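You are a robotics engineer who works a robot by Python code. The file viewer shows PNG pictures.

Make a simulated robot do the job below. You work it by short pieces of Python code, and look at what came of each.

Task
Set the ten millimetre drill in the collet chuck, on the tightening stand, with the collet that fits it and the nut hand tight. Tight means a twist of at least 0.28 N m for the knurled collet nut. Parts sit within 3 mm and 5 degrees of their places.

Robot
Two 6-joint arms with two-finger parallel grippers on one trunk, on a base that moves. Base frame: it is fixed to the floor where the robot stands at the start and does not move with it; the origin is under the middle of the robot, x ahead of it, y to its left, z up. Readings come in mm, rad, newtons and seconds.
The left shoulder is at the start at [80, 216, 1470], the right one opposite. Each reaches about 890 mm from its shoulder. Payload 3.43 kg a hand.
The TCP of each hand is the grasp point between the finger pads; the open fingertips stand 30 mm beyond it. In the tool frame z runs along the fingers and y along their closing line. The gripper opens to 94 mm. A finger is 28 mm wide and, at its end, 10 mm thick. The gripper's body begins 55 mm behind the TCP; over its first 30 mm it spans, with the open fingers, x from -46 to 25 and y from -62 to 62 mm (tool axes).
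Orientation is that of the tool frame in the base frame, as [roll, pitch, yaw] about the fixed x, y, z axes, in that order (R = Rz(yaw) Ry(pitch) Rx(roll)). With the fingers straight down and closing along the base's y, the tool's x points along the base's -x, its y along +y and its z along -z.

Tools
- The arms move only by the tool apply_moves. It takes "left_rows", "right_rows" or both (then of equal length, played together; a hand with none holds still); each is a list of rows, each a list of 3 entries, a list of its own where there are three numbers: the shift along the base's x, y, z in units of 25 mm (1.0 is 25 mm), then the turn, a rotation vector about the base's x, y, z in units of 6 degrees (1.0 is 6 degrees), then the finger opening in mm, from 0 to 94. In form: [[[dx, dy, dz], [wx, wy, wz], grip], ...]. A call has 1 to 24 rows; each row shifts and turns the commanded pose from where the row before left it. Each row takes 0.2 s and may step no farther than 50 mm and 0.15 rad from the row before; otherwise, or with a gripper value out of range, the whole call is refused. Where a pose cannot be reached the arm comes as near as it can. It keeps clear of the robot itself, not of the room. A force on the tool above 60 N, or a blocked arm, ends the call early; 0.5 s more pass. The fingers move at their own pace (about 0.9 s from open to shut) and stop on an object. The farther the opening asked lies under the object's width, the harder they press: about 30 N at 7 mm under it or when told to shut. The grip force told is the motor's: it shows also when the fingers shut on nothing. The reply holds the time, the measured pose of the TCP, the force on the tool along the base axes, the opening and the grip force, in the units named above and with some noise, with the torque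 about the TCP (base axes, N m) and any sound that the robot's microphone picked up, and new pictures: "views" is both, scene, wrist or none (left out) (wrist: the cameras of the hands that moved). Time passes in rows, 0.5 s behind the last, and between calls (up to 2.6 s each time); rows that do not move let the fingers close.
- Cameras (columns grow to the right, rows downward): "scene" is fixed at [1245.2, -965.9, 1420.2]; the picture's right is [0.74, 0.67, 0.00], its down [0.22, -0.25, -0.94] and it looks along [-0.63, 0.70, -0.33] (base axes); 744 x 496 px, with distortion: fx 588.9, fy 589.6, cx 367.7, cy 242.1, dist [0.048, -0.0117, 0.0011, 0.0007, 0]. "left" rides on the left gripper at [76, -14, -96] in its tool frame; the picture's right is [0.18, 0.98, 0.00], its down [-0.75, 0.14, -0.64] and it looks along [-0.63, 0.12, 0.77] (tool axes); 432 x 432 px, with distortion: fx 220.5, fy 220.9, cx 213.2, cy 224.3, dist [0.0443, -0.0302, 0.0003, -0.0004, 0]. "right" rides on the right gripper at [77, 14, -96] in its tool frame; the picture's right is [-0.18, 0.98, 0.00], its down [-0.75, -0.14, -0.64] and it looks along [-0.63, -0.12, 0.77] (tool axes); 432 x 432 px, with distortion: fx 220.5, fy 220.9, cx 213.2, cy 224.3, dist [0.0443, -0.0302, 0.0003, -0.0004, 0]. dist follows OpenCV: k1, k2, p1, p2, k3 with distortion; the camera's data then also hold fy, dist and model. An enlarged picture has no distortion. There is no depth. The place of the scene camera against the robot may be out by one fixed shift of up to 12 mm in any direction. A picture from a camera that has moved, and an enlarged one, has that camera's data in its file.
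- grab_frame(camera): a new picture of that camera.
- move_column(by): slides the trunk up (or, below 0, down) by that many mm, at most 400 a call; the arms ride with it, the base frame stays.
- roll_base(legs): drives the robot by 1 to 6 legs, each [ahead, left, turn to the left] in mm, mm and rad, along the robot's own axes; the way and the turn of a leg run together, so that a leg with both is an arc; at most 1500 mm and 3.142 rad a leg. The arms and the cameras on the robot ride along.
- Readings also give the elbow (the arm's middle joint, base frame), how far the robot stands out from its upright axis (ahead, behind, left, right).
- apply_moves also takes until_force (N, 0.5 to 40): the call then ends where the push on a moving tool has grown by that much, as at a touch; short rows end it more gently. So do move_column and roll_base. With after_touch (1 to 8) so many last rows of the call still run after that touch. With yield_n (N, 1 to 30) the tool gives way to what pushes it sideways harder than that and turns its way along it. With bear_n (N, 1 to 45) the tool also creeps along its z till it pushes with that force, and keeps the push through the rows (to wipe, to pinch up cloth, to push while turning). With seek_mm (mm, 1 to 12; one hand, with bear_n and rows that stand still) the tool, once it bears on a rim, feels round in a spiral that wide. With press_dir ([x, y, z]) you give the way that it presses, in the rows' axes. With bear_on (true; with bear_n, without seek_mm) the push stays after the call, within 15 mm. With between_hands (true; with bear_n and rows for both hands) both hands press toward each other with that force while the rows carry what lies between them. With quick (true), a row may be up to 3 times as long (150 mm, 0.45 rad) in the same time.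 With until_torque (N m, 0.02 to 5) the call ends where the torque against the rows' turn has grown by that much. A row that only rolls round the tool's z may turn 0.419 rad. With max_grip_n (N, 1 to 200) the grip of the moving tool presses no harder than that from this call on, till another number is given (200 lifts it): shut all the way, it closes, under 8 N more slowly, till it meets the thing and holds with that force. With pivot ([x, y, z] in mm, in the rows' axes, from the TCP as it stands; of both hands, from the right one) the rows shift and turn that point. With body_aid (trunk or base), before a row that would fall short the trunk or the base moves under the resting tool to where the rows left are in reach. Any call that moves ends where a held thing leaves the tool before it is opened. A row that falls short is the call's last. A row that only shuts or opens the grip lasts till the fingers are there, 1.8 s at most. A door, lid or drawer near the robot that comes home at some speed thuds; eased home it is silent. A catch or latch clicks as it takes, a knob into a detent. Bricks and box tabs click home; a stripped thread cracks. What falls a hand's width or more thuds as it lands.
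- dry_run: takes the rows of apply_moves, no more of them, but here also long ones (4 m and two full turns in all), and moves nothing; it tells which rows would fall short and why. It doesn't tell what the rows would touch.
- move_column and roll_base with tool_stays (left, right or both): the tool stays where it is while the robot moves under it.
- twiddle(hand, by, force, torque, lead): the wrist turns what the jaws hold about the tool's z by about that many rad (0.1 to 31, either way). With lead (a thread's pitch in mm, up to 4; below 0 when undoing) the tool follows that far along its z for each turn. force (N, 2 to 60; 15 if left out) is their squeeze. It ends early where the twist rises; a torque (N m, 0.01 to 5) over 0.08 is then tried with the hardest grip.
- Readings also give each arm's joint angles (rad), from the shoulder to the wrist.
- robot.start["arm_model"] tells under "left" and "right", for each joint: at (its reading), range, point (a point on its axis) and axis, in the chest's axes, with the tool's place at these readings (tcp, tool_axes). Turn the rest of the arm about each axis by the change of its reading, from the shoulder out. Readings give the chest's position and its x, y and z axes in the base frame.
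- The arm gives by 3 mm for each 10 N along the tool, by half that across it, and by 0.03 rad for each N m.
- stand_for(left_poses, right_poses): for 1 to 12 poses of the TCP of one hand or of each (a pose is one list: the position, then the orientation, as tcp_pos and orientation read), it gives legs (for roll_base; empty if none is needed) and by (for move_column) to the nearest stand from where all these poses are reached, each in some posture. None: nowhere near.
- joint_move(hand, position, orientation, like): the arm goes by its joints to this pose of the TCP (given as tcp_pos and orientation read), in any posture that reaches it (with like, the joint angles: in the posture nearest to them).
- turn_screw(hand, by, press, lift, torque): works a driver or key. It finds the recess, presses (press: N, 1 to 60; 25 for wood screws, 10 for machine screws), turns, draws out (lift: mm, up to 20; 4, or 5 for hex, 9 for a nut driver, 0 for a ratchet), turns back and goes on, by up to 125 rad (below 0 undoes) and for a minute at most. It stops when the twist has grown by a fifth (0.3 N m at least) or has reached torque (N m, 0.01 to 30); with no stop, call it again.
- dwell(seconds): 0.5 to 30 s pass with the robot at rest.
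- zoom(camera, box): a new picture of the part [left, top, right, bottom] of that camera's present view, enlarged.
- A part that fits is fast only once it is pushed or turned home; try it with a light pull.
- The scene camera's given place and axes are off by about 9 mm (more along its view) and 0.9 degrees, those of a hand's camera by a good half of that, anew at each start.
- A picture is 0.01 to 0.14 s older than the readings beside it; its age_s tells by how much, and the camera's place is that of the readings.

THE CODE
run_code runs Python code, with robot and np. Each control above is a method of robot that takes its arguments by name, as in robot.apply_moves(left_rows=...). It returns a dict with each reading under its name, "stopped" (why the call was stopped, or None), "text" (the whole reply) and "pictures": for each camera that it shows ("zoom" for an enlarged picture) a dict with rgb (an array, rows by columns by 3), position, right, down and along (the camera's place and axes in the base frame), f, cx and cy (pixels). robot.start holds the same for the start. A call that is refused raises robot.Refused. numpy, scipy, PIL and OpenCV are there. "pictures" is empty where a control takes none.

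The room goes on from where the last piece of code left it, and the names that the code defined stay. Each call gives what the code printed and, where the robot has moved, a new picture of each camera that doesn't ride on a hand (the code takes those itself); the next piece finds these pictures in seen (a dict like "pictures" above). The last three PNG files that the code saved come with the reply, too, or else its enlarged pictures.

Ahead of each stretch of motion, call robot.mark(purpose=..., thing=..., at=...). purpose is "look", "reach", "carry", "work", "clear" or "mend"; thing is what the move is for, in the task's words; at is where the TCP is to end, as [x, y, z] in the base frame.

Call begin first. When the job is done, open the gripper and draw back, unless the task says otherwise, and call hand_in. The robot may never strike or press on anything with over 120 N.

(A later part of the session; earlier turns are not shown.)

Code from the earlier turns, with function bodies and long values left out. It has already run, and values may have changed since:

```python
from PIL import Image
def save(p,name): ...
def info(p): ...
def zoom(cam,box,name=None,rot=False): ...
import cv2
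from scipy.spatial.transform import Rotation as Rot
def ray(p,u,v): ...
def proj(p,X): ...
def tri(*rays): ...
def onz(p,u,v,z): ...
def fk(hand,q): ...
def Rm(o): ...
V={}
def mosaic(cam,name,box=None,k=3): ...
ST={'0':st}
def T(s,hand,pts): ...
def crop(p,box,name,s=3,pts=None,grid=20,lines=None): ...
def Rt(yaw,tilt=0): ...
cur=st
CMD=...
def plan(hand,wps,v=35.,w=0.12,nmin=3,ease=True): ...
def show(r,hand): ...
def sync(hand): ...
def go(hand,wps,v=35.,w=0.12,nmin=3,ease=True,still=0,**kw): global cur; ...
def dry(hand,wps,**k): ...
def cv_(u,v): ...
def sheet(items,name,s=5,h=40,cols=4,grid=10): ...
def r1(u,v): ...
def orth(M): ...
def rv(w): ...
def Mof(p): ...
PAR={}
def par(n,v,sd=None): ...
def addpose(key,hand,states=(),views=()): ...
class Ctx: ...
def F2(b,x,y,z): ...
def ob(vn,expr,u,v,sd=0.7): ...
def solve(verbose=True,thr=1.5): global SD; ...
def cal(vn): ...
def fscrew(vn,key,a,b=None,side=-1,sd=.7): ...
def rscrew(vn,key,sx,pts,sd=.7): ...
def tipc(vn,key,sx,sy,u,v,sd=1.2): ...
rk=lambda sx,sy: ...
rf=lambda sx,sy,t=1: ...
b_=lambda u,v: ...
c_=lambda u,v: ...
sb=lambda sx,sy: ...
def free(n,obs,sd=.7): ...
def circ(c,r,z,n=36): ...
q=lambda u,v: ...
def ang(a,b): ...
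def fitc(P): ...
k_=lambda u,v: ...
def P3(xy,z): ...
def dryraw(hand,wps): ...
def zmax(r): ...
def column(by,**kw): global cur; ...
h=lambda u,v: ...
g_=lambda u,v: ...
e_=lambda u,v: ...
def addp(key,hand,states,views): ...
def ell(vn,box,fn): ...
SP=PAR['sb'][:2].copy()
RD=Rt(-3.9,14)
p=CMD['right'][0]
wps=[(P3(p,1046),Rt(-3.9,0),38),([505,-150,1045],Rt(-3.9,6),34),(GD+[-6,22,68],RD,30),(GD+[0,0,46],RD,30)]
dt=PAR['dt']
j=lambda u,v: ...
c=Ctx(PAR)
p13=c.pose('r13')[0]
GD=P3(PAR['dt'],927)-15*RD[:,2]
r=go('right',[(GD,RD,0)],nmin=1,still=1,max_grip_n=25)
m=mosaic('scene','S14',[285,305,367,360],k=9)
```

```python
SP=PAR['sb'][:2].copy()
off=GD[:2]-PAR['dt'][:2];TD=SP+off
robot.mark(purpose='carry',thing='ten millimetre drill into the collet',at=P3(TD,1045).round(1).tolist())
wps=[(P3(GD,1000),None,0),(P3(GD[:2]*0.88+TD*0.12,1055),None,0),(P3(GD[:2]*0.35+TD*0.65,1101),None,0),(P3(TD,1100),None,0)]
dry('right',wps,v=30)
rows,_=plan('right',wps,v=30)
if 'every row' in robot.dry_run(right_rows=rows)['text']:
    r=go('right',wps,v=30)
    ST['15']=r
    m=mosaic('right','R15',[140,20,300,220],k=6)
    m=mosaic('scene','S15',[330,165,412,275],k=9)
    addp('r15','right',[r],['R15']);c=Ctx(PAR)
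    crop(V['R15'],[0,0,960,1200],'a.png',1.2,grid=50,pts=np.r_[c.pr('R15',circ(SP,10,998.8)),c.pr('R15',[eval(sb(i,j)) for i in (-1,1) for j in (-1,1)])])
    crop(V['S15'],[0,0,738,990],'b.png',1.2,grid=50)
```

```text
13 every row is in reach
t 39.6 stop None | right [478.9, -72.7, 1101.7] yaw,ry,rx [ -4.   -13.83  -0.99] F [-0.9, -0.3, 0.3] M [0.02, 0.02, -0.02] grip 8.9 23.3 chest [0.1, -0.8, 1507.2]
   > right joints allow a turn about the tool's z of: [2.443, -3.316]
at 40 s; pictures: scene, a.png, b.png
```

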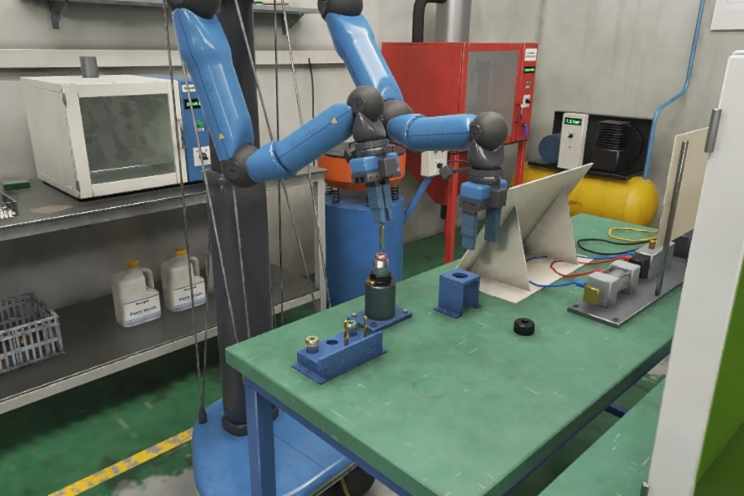

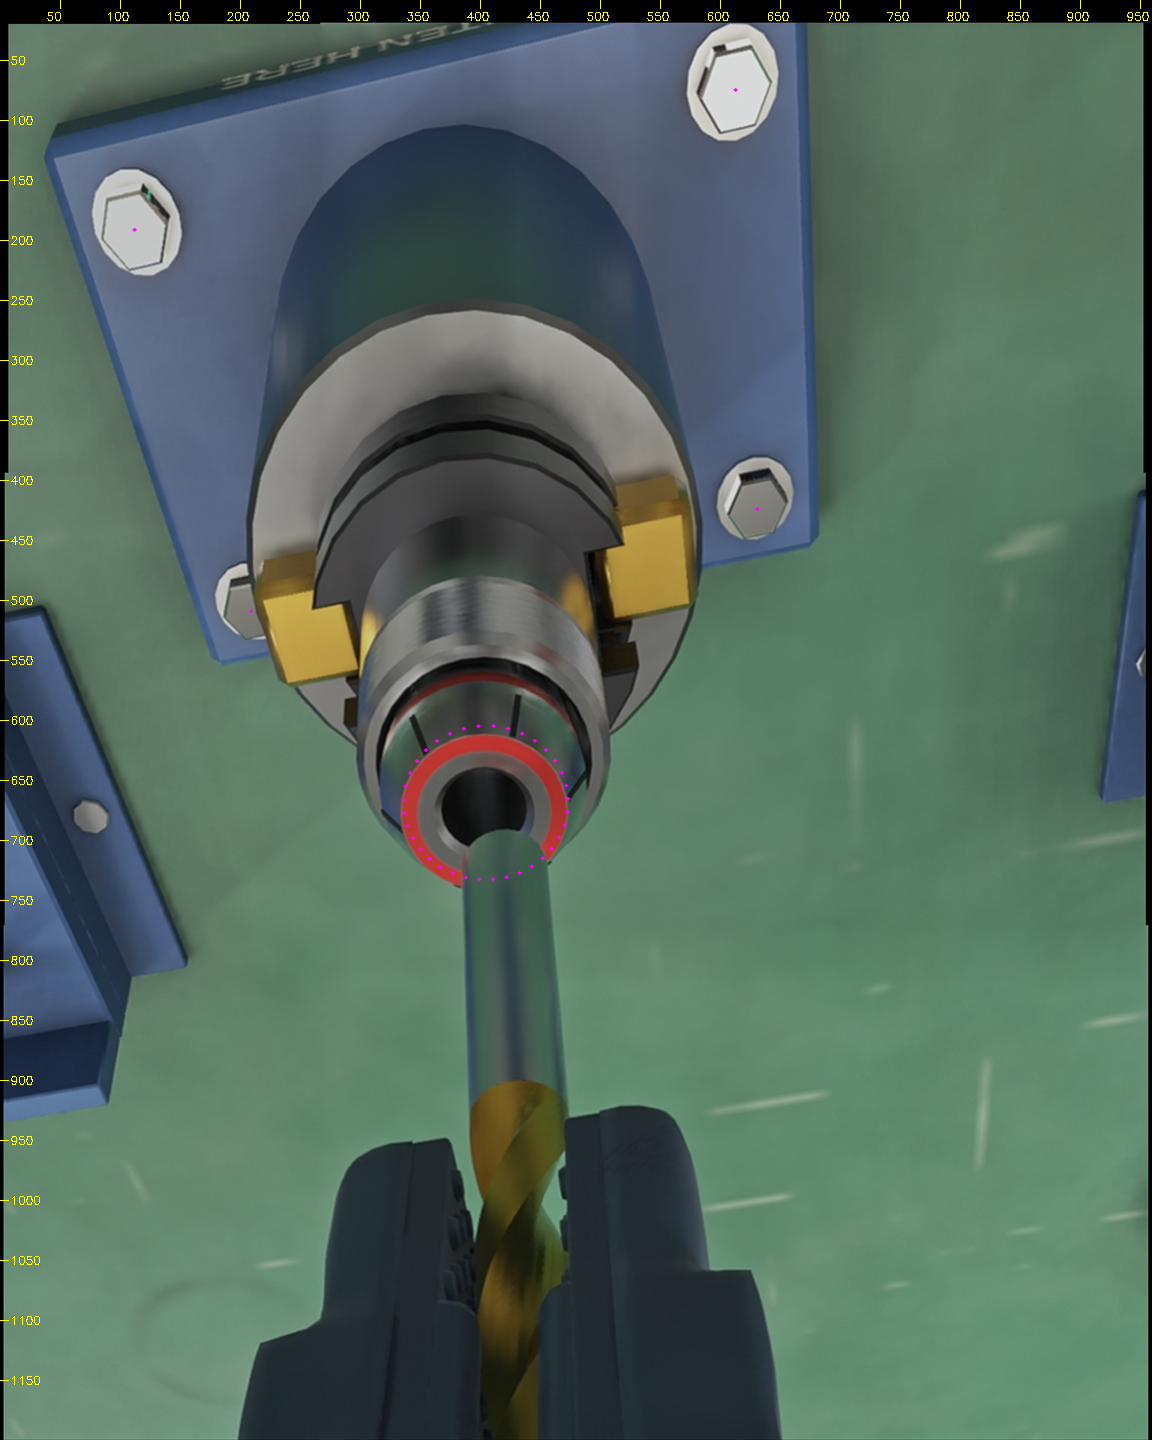

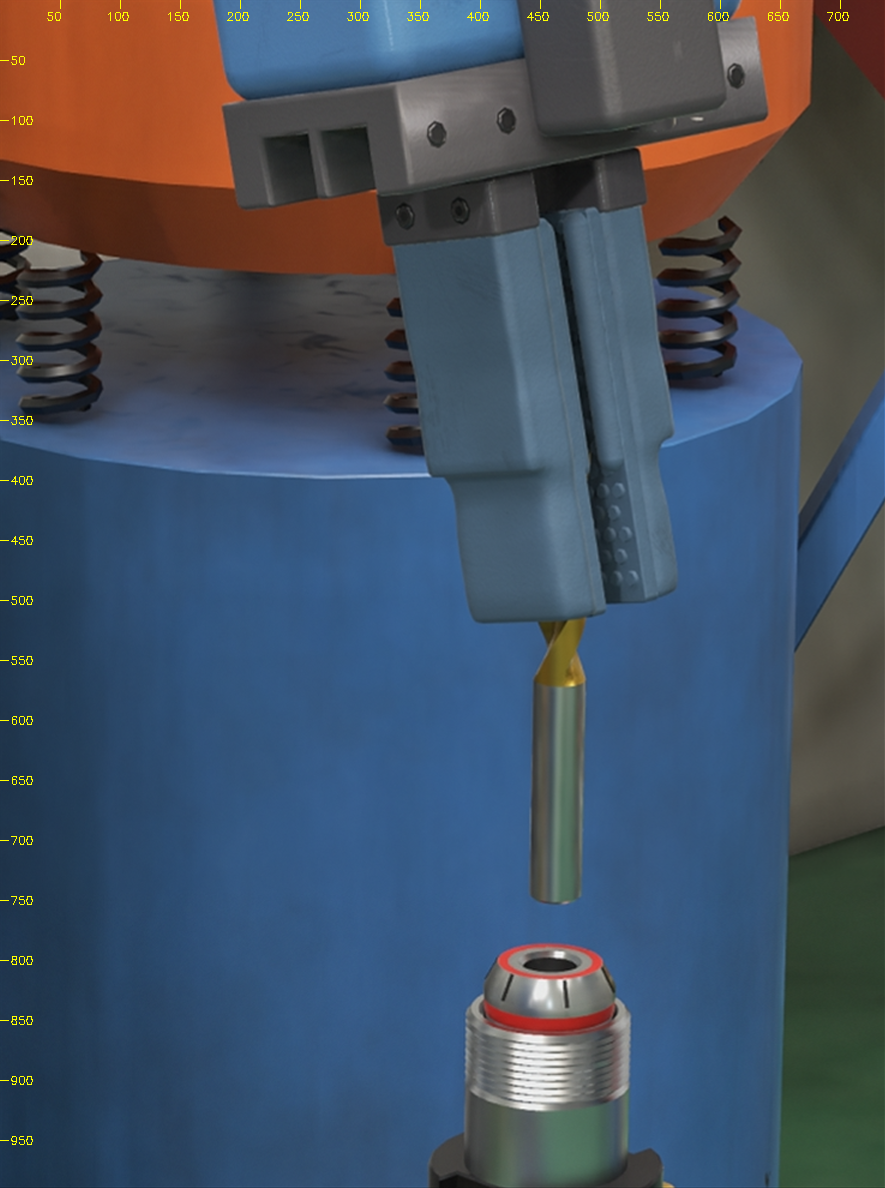

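```python
from scipy.ndimage import gaussian_filter1d
def edge(vn,v,u0,hw=6,hv=3):
    im=V[vn]['rgb'][int(v)-hv:int(v)+hv+1].astype(float).mean(0)
    g=np.linalg.norm(gaussian_filter1d(im,1.0,axis=0,order=1),axis=1)
    a=int(round(u0))-hw;i=a+np.argmax(g[a:a+2*hw+1])
    return i+0.5*(g[i-1]-g[i+1])/(g[i-1]-2*g[i]+g[i+1])
j=lambda u,v:(u/1.2,v/1.2)
ob('R15',sb(-1,-1),*j(134.5,231),1.2);ob('R15',sb(-1,1),*j(735,91),1.2);ob('R15',sb(1,1),*j(757,510),1.2)
rscrew('S15','r15',-1,[j(436.5,134),j(506,120),None,j(736,75)],1.2);fscrew('S15','r15',j(404.5,215),j(459.5,210.5),sd=1.2)
_,pts=ell('R15',[325,600,485,745],lambda r,g,b:r-g>70)
cc=np.array([403.5,675]);pts=pts[(np.linalg.norm((pts-cc)/[69,64],axis=1)>0.95)&(pts[:,1]<725)];e1=cv2.fitEllipse(pts)
e2,_=ell('S15',[405,780,512,822],lambda r,g,b:r-g>70);print(e1,e2)
free('ct',[('R15',*e1[0]),('S15',*e2[0])],1.)
solve(['sb','ct','nr15'])
def axis_plane(vn,rows,l0,l1,r0,r1_):
    vs=np.linspace(*rows,9);ls=np.array([edge(vn,v,u) for v,u in zip(vs,np.linspace(l0,l1,9))]);rs=np.array([edge(vn,v,u) for v,u in zip(vs,np.linspace(r0,r1_,9))])
    print(vn,ls.round(1),rs.round(1))
    k=np.polyfit(vs.astype(int),(ls+rs)/2,1);C=cal(vn)
    o,d1=ray(C,np.polyval(k,rows[0]),rows[0]);_,d2=ray(C,np.polyval(k,rows[1]),rows[1]);n=np.cross(d1,d2);return o,n/np.linalg.norm(n)
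def axis_at(pls,z): return np.linalg.solve(np.array([n[:2] for o,n in pls]),np.array([n@o-n[2]*z for o,n in pls]))
pls=[axis_plane('S15',(580,740),445,442.5,487.5,484.5),axis_plane('R15',(750,900),386,391,457.5,471)]
print([axis_at(pls,z) for z in (1012,1050,1085)],Ctx(PAR).pose('r15')[0])
o,d=ray(cal('S15'),463.5,747.5);t=((axis_at(pls,1012)-o[:2])@d[:2])/(d[:2]@d[:2]);print(o+t*d)
```

```text
((402.9632568359375, 676.084228515625), (127.54393768310547, 136.96273803710938), 88.13445281982422) ((458.005126953125, 800.9901123046875), (28.715824127197266, 86.94090270996094), 91.22130584716797)
cost 31.0 n 386 157
  res L4s F2(c.sb,1*c.sbd[0],-1*c.sbd[1],c.tz[0]+c.sbd[2]) [-0.4 -1.8]
  res R8 F2(c.sb,1*c.sbd[0],-1*c.sbd[1],c.tz[0]+c.sbd[2]) [1.2 2.7]

sb [482.623 -74.545  -0.071] +- [0.433 0.357 0.002]
nr15 [-0.163 -0.036 -0.304  0.    -0.    -0.   ] +- [0.419 0.409 0.463 0.001 0.001 0.001]
ct [482.896 -74.894 998.982] +- [0.403 0.375 0.794]
S15 [443.9 443.6 443.2 443.1 442.7 442.5 442.1 441.7 441.4] [487.8 487.2 486.4 486.2 482.1 485.4 485.1 484.8 484.1]
R15 [385.6 386.2 387.1 387.3 387.8 388.2 388.9 389.4 390. ] [458.1 459.7 461.5 463.1 464.9 466.5 468.2 469.7 471. ]
[array([482.187, -72.585]), array([482.212, -72.537]), array([482.235, -72.493])] [ 479.244  -72.25  1100.394]
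[ 482.37   -72.428 1011.448]
at 40 s; pictures: none, as the robot has not moved
```

```python
p=CMD['right'][0]
r=go('right',[(p+[0.6,-1.9,-8.5],None,0)],v=5,nmin=2)
ST['16']=r
mosaic('right','R16',[170,110,242,182],k=6);mosaic('scene','S16',[350,225,412,266],k=12)
addp('r16','right',[r],['R16'])
crop(V['R16'],[0,0,432,432],'a.png',2,grid=50);save(V['S16'],'b.png')
```

```text
t 40.7 stop None | right [480.1, -76.5, 1090.8] yaw,ry,rx [ -3.97 -13.84  -0.86] F [-0.3, 0.4, 0.4] M [0.01, 0.01, 0.07] grip 8.9 23.6 chest [0.1, -0.8, 1507.2]
   > right joints allow a turn about the tool's z of: [2.443, -3.316]
at 41 s; pictures: scene, a.png, b.png
```

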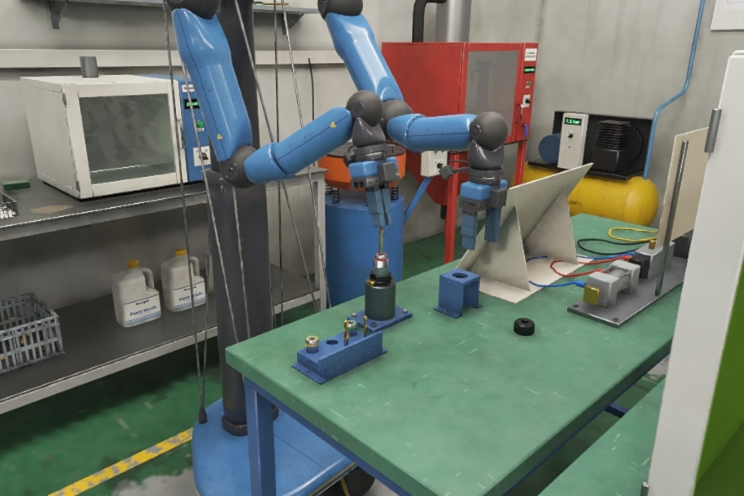

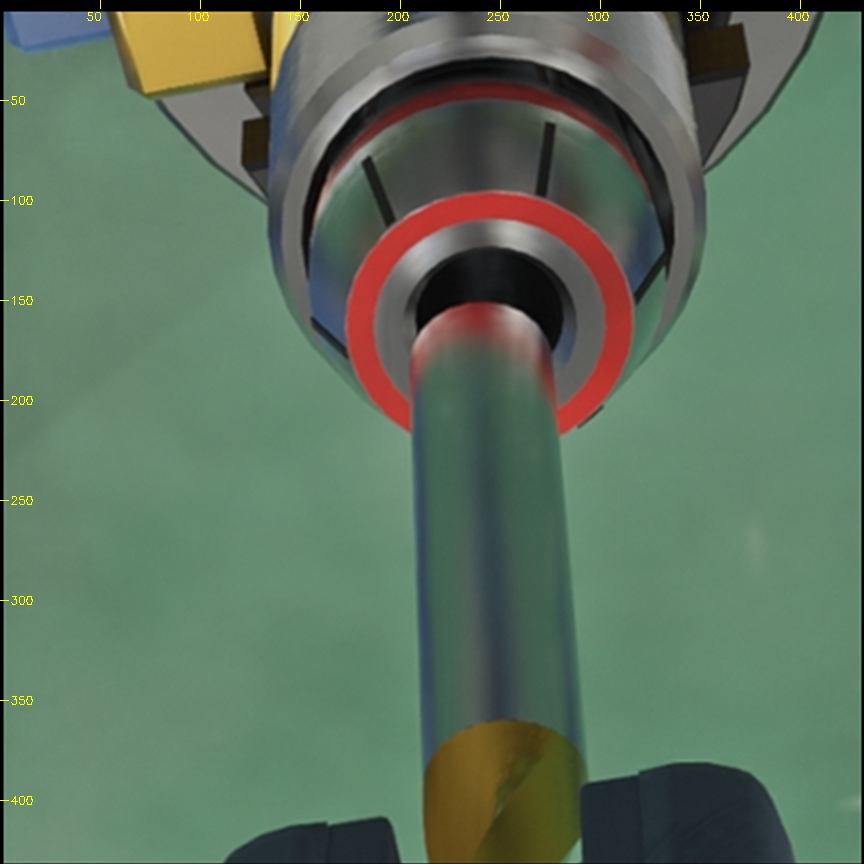

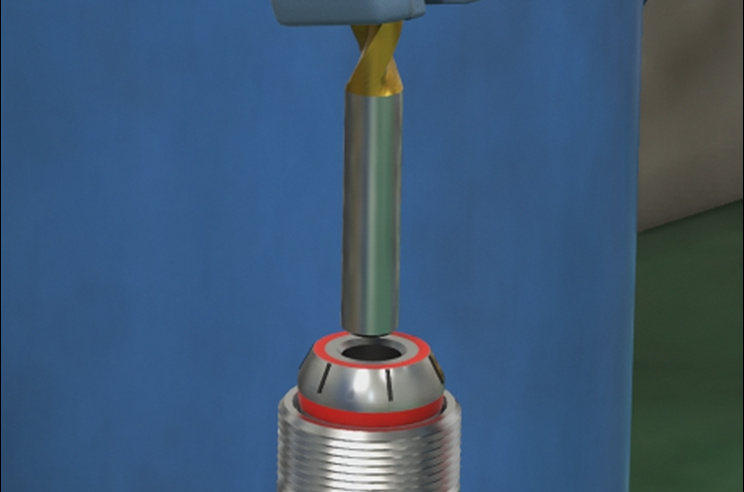

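```python
p=CMD['right'][0]
r=go('right',[(p+[0,0.45,-3],None,0),(p+[0,0.45,-52],None,0)],v=3.5,ease=False,until_force=6)
ST['17']=r
mosaic('right','R17',[140,110,284,254],k=6);mosaic('scene','S17',[340,215,422,270],k=9)
save(V['R17'],'a.png');save(V['S17'],'b.png')
```

```text
t 44.3 stop stopped in row 15 (right hand): the force on the tool changed by as much as was asked; the commanded pose now lies on the row's line, as far along as the tool got | right [480.4, -76.0, 1045.0] yaw,ry,rx [ -4.05 -13.66  -0.99] F [-0.8, -0.7, 1.6] M [0.01, 0.07, 0.04] grip 8.9 23.5 chest [0.2, -0.9, 1507.2]
   > right joints allow a turn about the tool's z of: [2.443, -3.316]
   > stopped in row 15 (right hand): the force on the tool changed by as much as was asked; the commanded pose now lies on the row's line, as far along as the tool got
at 44 s; pictures: scene, a.png, b.png
```

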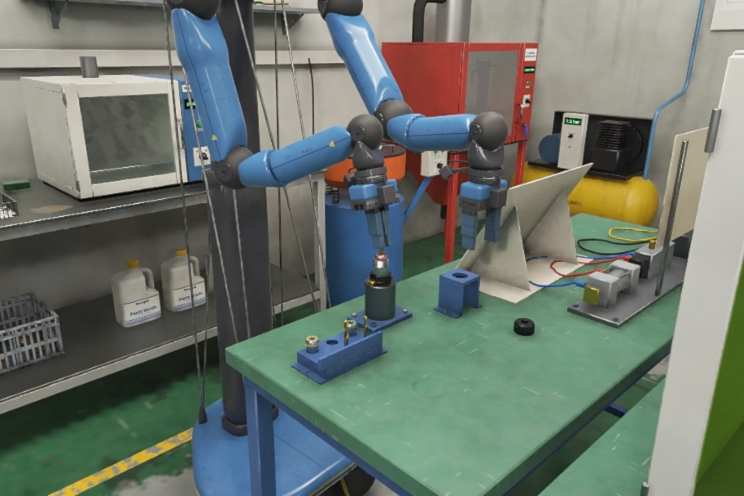

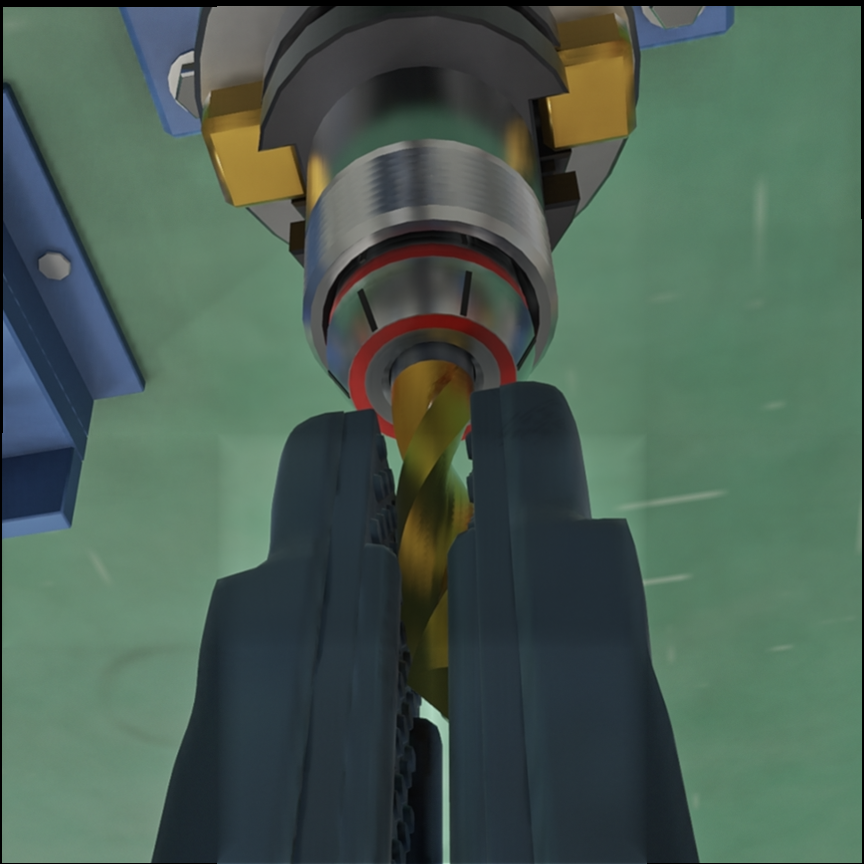

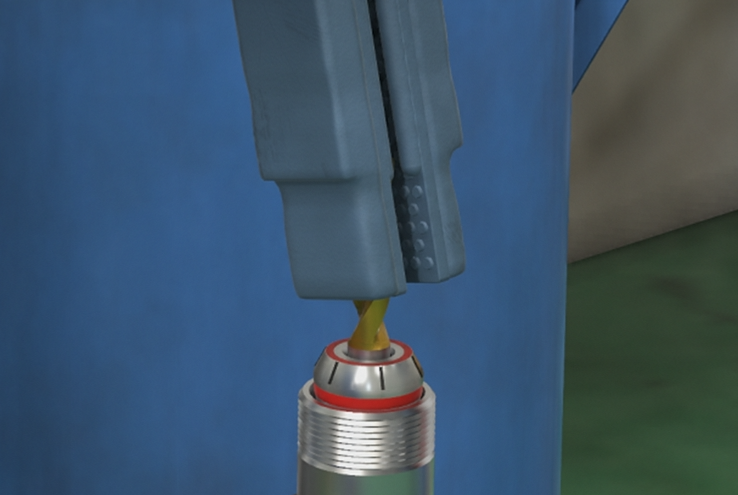

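```python
robot.mark(purpose='clear',thing='ten millimetre drill',at=[440,-560,1060])
p=CMD['right'][0].copy()
r=go('right',[(p,None,32)],nmin=1,max_grip_n=200)
wps=[(p+[-3,0,48],RD,40),(p+[-10,-50,58],Rt(-3.9,14),48),([455,-330,1080],Rt(-3.9,12),70),([440,-560,1060],Rt(-3.9,0),94)]
rows,_=plan('right',wps,v=38);t=robot.dry_run(right_rows=rows)['text'];print(t)
if 'every row' in t: r=go('right',wps,v=38)
ST['18']=r;print(r['right_elbow'],r['left_tcp_pos'])
NT=PAR['nt'][:2].copy();print(PAR['nt'],PAR['tz'])
print(robot.stand_for(left_poses=[[NT[0],NT[1],882,np.pi,0,np.pi],[NT[0],NT[1],915,np.pi,0,np.pi]])['text'])
print('bench corner',onz(cal('S0'),57,1137,849))
m=mosaic('scene','S18',[340,215,422,300],k=9);save(m,'a.png')
p=robot.grab_frame(camera='right')['pictures']['right'];Image.fromarray(p['rgb']).resize((864,864),Image.LANCZOS).save('b.png')
```

```text
t 45.6 stop None | right [478.8, -75.9, 1045.5] yaw,ry,rx [ -4.05 -13.66  -0.99] F [0.2, 0.7, -0.2] M [-0.01, 0.0, -0.04] grip 32.1 0.1 chest [0.2, -0.9, 1507.2]
   > left_mean force: [0.37, -0.15, 0.09]
   > right_mean force: [0.04, -0.24, 0.5]
   > right joints allow a turn about the tool's z of: [2.443, -3.316]
every row is in reach
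t 49.4 stop None | right [440.0, -561.2, 1059.0] yaw,ry,rx [-3.64 -0.01  0.09] F [0.7, 0.0, 0.7] M [-0.03, 0.01, 0.01] grip 92.7 0.0 chest [0.0, -0.7, 1507.2]
   > right joints allow a turn about the tool's z of: [3.665, -2.269]
[211.9, -347.1, 1194.3] [629.8, 71.4, 1049.1]
[737.669  87.581 871.622] [849.131]
legs: [[225.0, 0.0, 0.0]]
by: -100.0
bench corner [ 346.251 -375.726  849.   ]
at 49 s; pictures: scene, a.png, b.png
```

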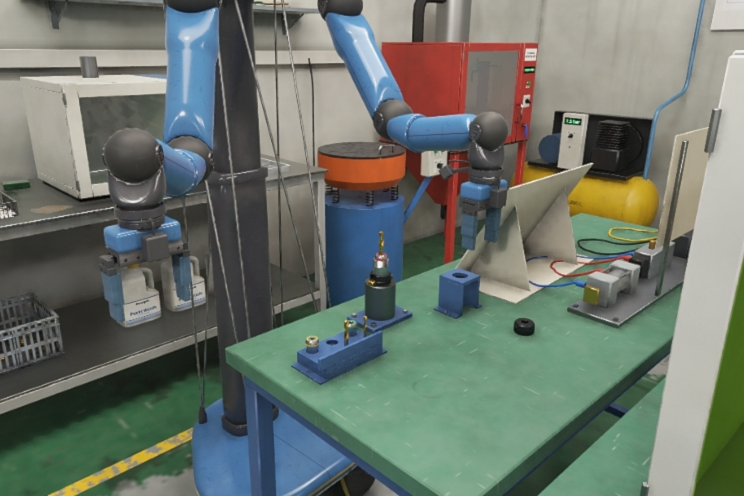

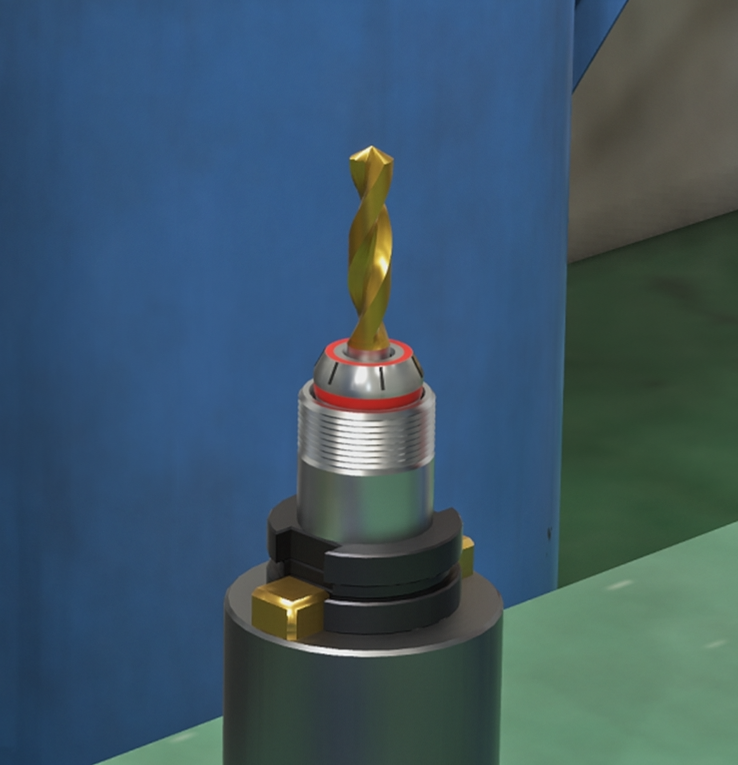

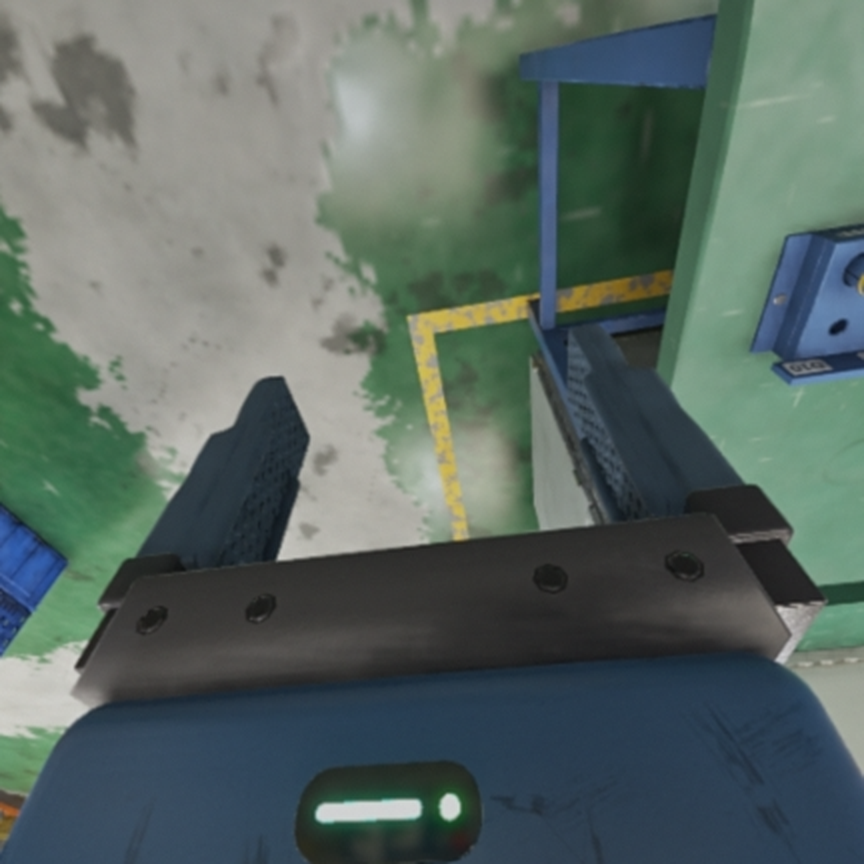

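```python
o,d=ray(cal('S18'),372,145.5);t=((PAR['ct'][:2]-o[:2])@d[:2])/(d[:2]@d[:2]);print('drill tip',o+t*d)
print(CMD['left'][0])
RN=Rt(-4.5)
dryraw('left',[([708,85,1075],RN),([708,85,1150],RN),([712,85,1200],RN),([716,85,1235],RN)]+[(P3(NT,z),RN) for z in (1235,1220,1205,1195,1185,1175,1165)])
q_=cur['right_joint angles'];_,_,pts=fk('right',q_);pts=pts+np.array(cur['chest position'])-[0,0,317];print(pts)
cor=np.array([346,-376,849.])
print(min(np.linalg.norm(pts[i]+(pts[i+1]-pts[i])*s-cor) for i in (3,4) for s in np.linspace(0,1,30)))
```

```text
drill tip [ 483.096  -74.722 1049.152]
[ 629.273   70.643 1048.853]
every row is in reach
[[  79.6   -216.1   1292.3  ]
 [  79.698 -216.089 1190.5  ]
 [ 112.874 -247.875 1091.885]
 [ 214.441 -345.228  877.598]
 [ 292.533 -420.057  876.159]
 [ 439.835 -561.086  947.17 ]
 [ 439.918 -560.984  877.17 ]]
74.41336027246099
at 49 s; pictures: scene
```

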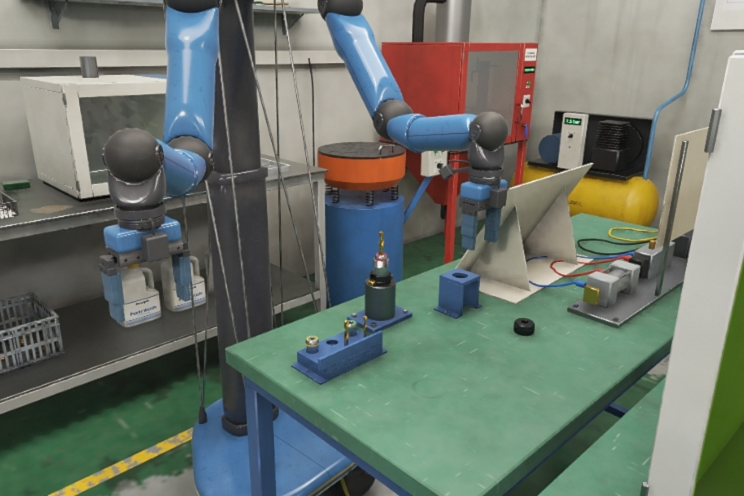

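```python
robot.mark(purpose='reach',thing='knurled collet nut',at=[737.7,87.6,882])
r=go('left',[([706,85,1088],RN,64)],v=30)
r=column(-163)
if not r['stopped']:
    r=column(-143,tool_stays='left')
ST['19']=r;print(r['left_joint angles'],r['left_elbow'])
m=mosaic('left','L19',[100,60,380,280],k=3);save(m,'a.png')
```

```text
t 51.0 stop None | left [706.8, 84.5, 1088.4] yaw,ry,rx [-4.85  0.46  0.  ] F [-1.0, -0.1, -0.6] M [0.02, 0.0, -0.02] grip 62.8 0.1 chest [0.1, -1.1, 1507.2]
   > left joints allow a turn about the tool's z of: [3.142, -2.793]
t 53.5 stop None | left [707.1, 86.4, 927.1] yaw,ry,rx [-4.85  0.46  0.  ] F [0.3, -0.7, -0.8] M [-0.02, -0.01, 0.01] grip 62.8 0.0 chest [-0.1, 0.7, 1344.0]
dz -163.20000000000005 [440.1, -560.7, 896.8] [-676.0, 164.0]
t 56.0 stop None | left [707.0, 84.8, 927.2] yaw,ry,rx [-4.85  0.52  0.01] F [0.2, 0.3, 0.7] M [0.01, 0.0, -0.03] grip 62.8 0.1 chest [0.5, 1.5, 1201.1]
dz -142.9000000000001 [439.8, -561.0, 753.0] [-533.0, 307.0]
[-0.206, 1.045, 0.0, 0.895, 0.002, -1.948, 0.122] [404.8, 149.4, 1053.0]
at 56 s; pictures: scene, a.png
```

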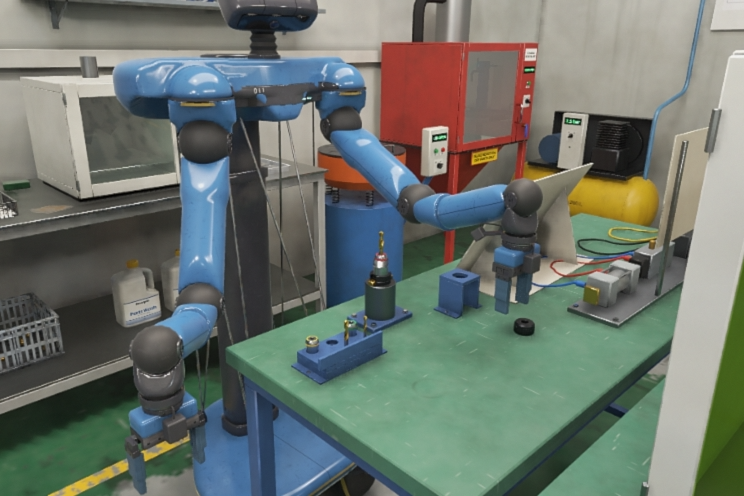

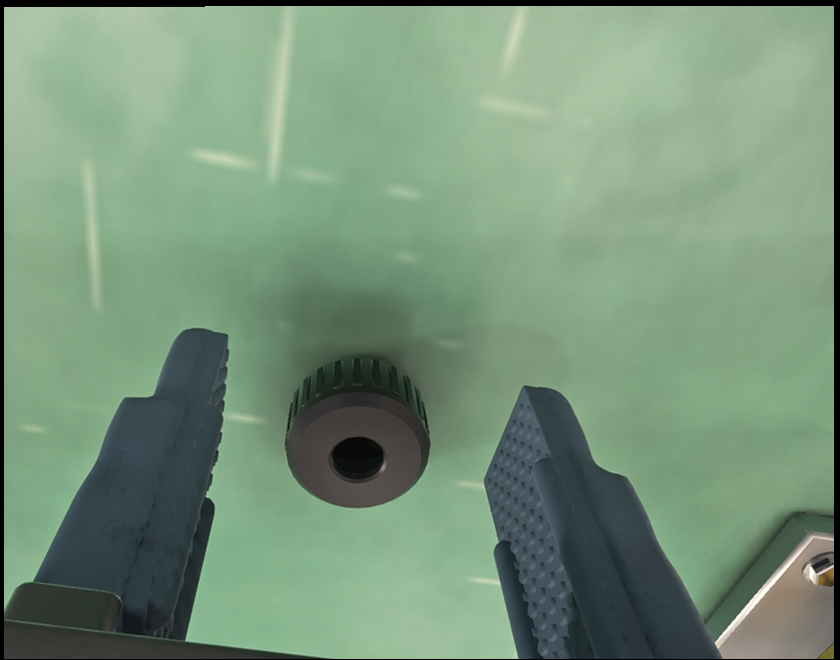

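```python
mosaic('left','L19n',[183,170,255,242],k=6);mosaic('scene','S19',[470,235,594,345],k=6)
addp('l19','left',[ST['19']],['L19']);V['L19n']['pose']='l19';c=Ctx(PAR);nt=PAR['nt']
crop(V['L19n'],[0,0,432,432],'a.png',2.5,grid=50,pts=np.r_[c.pr('L19n',circ(nt,8,nt[2])),c.pr('L19n',circ(nt,21,nt[2]-3))])
crop(V['S19'],[80,30,460,640],'b.png',2,grid=50,pts=np.r_[c.pr('S19',c.T('l19',[[-24.2,y,-64.2] for y in (-39.46,-21.67,39.46)])),c.pr('S19',circ(nt,8,nt[2])),c.pr('S19',circ(nt,20.5,849.1))]);
```

```text
at 56 s; pictures: a.png, b.png
```

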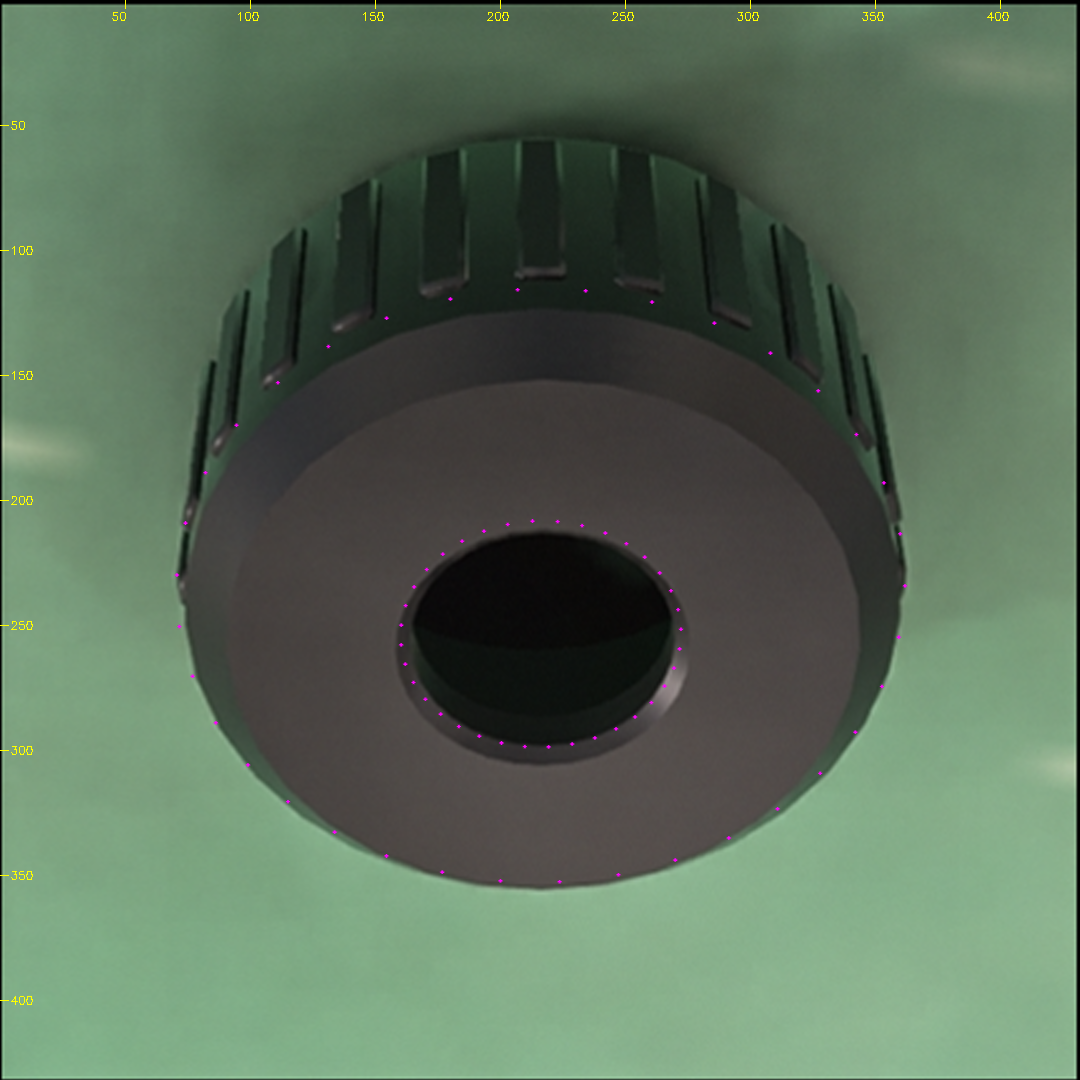

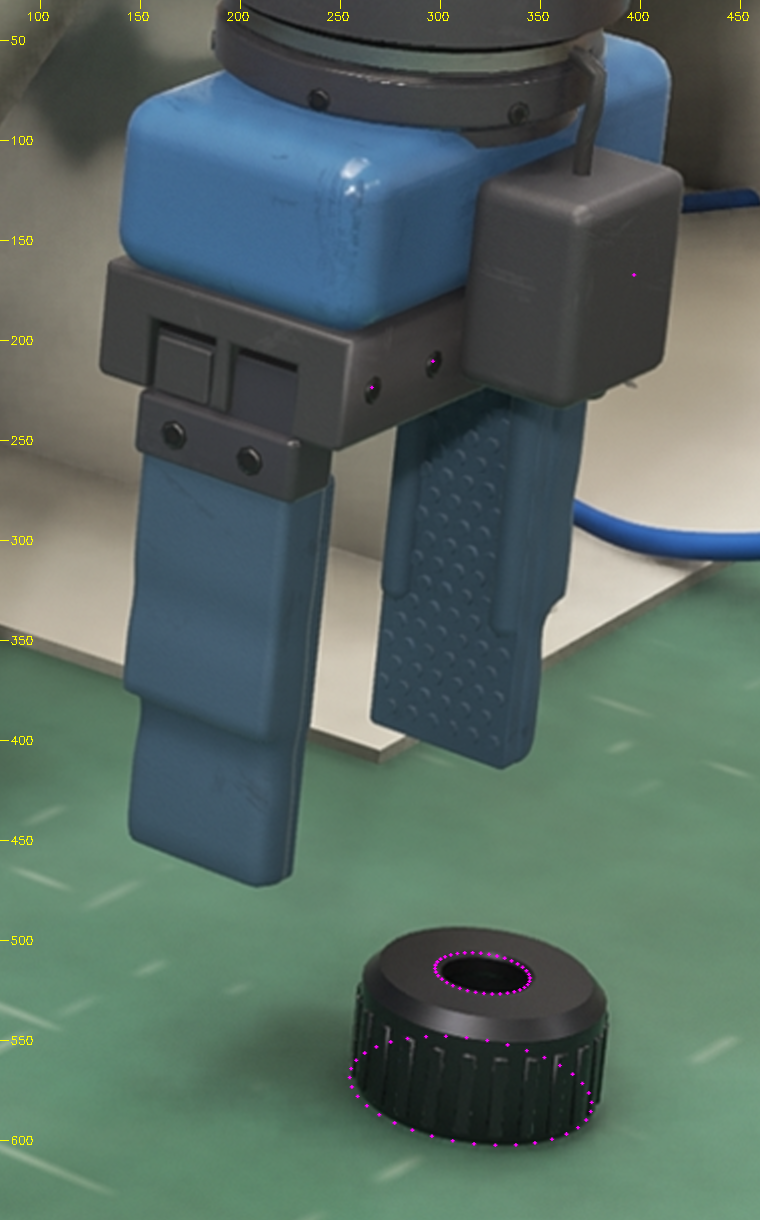

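```python
g_=lambda u,v:(80+u/2,30+v/2)
rscrew('S19','l19',-1,[g_(372,389.5),g_(433,364)]);fscrew('S19','l19',g_(174,435),g_(249.5,461))
ob('L19n','c.nt',543/2.5,651/2.5,1.2);ob('S19','c.nt',*g_(484.5,974))
solve(['nt','nl19','tz','sb','ct']);c=Ctx(PAR);p19=c.pose('l19')[0];print(p19,CMD['left'][0])
CMD['left'][0]=p19.copy();CMD['left'][1]=Rot.from_euler('y',0.3,degrees=True).as_matrix()@RN
NT=PAR['nt'][:2].copy()
wps=[(P3(NT-[1,0],912),RN,62),(P3(NT,882.5),RN,58)]
rows,_=plan('left',wps,v=16);t=robot.dry_run(left_rows=rows)['text'];print(t)
if 'every row' in t:
    r=go('left',wps,v=16)
    ST['20']=r
    mosaic('left','L20',[170,150,280,260],k=6);mosaic('scene','S20',[470,255,594,355],k=6)
    addp('l20','left',[r],['L20']);c=Ctx(PAR)
    crop(V['L20'],[0,0,660,660],'a.png',1.6,grid=50,pts=np.r_[c.pr('L20',circ(NT,8.3,PAR['nt'][2]))])
    crop(V['S19'.replace('19','20')],[130,30,530,540],'b.png',2,grid=50,pts=np.r_[c.pr('S20',c.T('l20',[[-24.2,y,-64.2] for y in (-39.46,-21.67,39.46)]))]);print(c.pose('l20'))
```

```text
cost 34.1 n 410 169
  res R8 F2(c.sb,1*c.sbd[0],-1*c.sbd[1],c.tz[0]+c.sbd[2]) [1.3 2.7]

tz [849.229] +- [0.824]
sb [482.613 -74.537  -0.071] +- [0.414 0.346 0.002]
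nt [738.139  87.68  871.723] +- [0.519 0.579 0.851]
ct [482.872 -74.889 999.014] +- [0.389 0.368 0.782]
nl19 [ 0.042  0.028 -0.331 -0.001  0.     0.   ] +- [0.455 0.542 0.52  0.001 0.001 0.001]
[707.234  85.656 926.402] [706.   85.  924.8]
every row is in reach
t 57.8 stop None | left [738.2, 87.8, 882.6] yaw,ry,rx [-4.68  0.23  0.05] F [0.2, 0.3, 0.0] M [0.0, 0.02, -0.03] grip 58.8 0.1 chest [0.4, 1.6, 1201.5]
   > left joints allow a turn about the tool's z of: [2.967, -2.793]
(array([738.342,  88.377, 881.991]), array([[-0.997,  0.082, -0.003],
       [ 0.082,  0.997,  0.002],
       [ 0.003,  0.001, -1.   ]]))
at 58 s; pictures: scene, a.png, b.png
```

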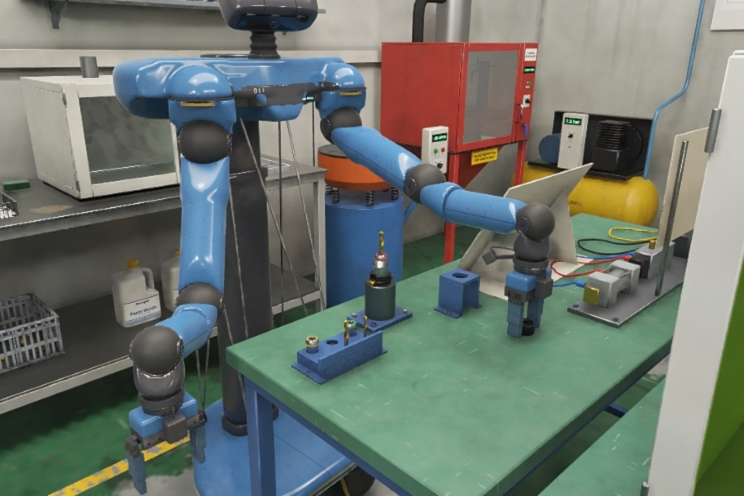

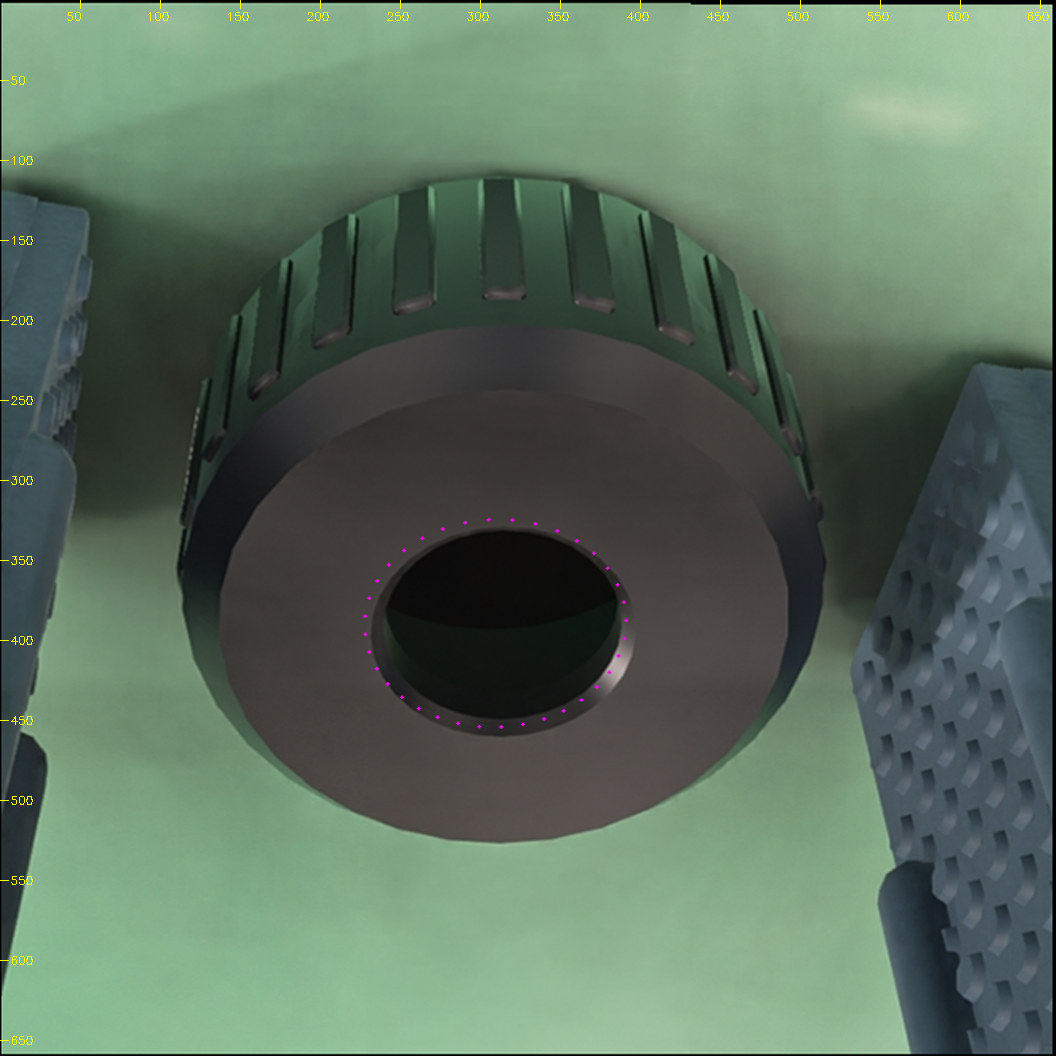

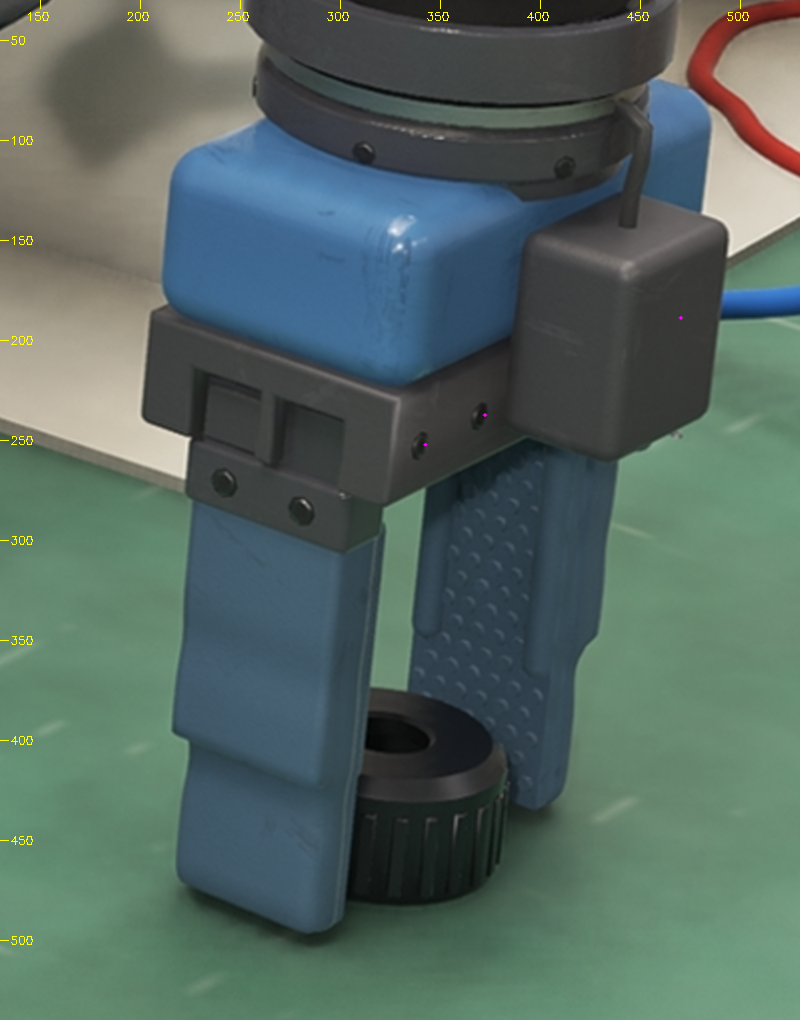

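```python
r=go('left',[(CMD['left'][0],None,34)],nmin=1,still=1)
if 38<r['left_grip_width']<44:
    robot.mark(purpose='carry',thing='knurled collet nut onto the chuck',at=[482.9,-74.8,1022])
    r=go('left',[(P3(NT-[3,0],900),RN,34),([706,85,924],RN,34)],v=20)
    r=column(143,tool_stays='left')
    if not r['stopped']: r=column(163.5)
    ST['21']=r
    mosaic('left','L21',[170,150,280,260],k=6);save(V['L21'],'a.png');print(CMD['left'][0])
    CT=PAR['ct'][:2].copy()
    dry('left',[([590,5,1098],RN,34),(P3(CT,1089),RN,34)],v=30)
```

```text
t 59.5 stop None | left [738.0, 87.6, 882.3] yaw,ry,rx [-4.68  0.22  0.17] F [-0.2, -0.8, -0.8] M [0.02, -0.03, 0.01] grip 41.6 29.7 chest [0.5, 1.6, 1201.5]
   > left_mean force: [0.04, 0.02, -0.17]
   > right_mean force: [0.2, -0.17, 0.11]
   > left joints allow a turn about the tool's z of: [2.967, -2.793]
t 60.9 stop None | left [705.3, 83.9, 921.1] yaw,ry,rx [-4.79  0.11  0.04] F [0.2, 0.0, -0.3] M [-0.03, 0.0, 0.01] grip 41.6 29.6 chest [0.7, 1.6, 1201.5]
   > left joints allow a turn about the tool's z of: [3.142, -2.793]
t 63.5 stop None | left [705.7, 83.8, 920.7] yaw,ry,rx [-4.79  0.11  0.04] F [0.4, 0.0, -0.6] M [0.01, -0.02, 0.0] grip 41.6 29.2 chest [0.6, 0.3, 1343.4]
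dz 141.9000000000001 [440.8, -561.0, 893.9] [-676.0, 164.0]
t 66.1 stop None | left [704.3, 84.0, 1085.1] yaw,ry,rx [-4.79  0.11  0.04] F [-0.8, 0.0, -1.0] M [-0.02, -0.02, 0.02] grip 41.6 29.8 chest [0.4, -0.7, 1508.6]
dz 165.19999999999982 [441.3, -559.5, 1057.6] [-840.0, 0.0]
[ 706.    85.  1089.2]
11 every row is in reach
at 66 s; pictures: scene, a.png
```

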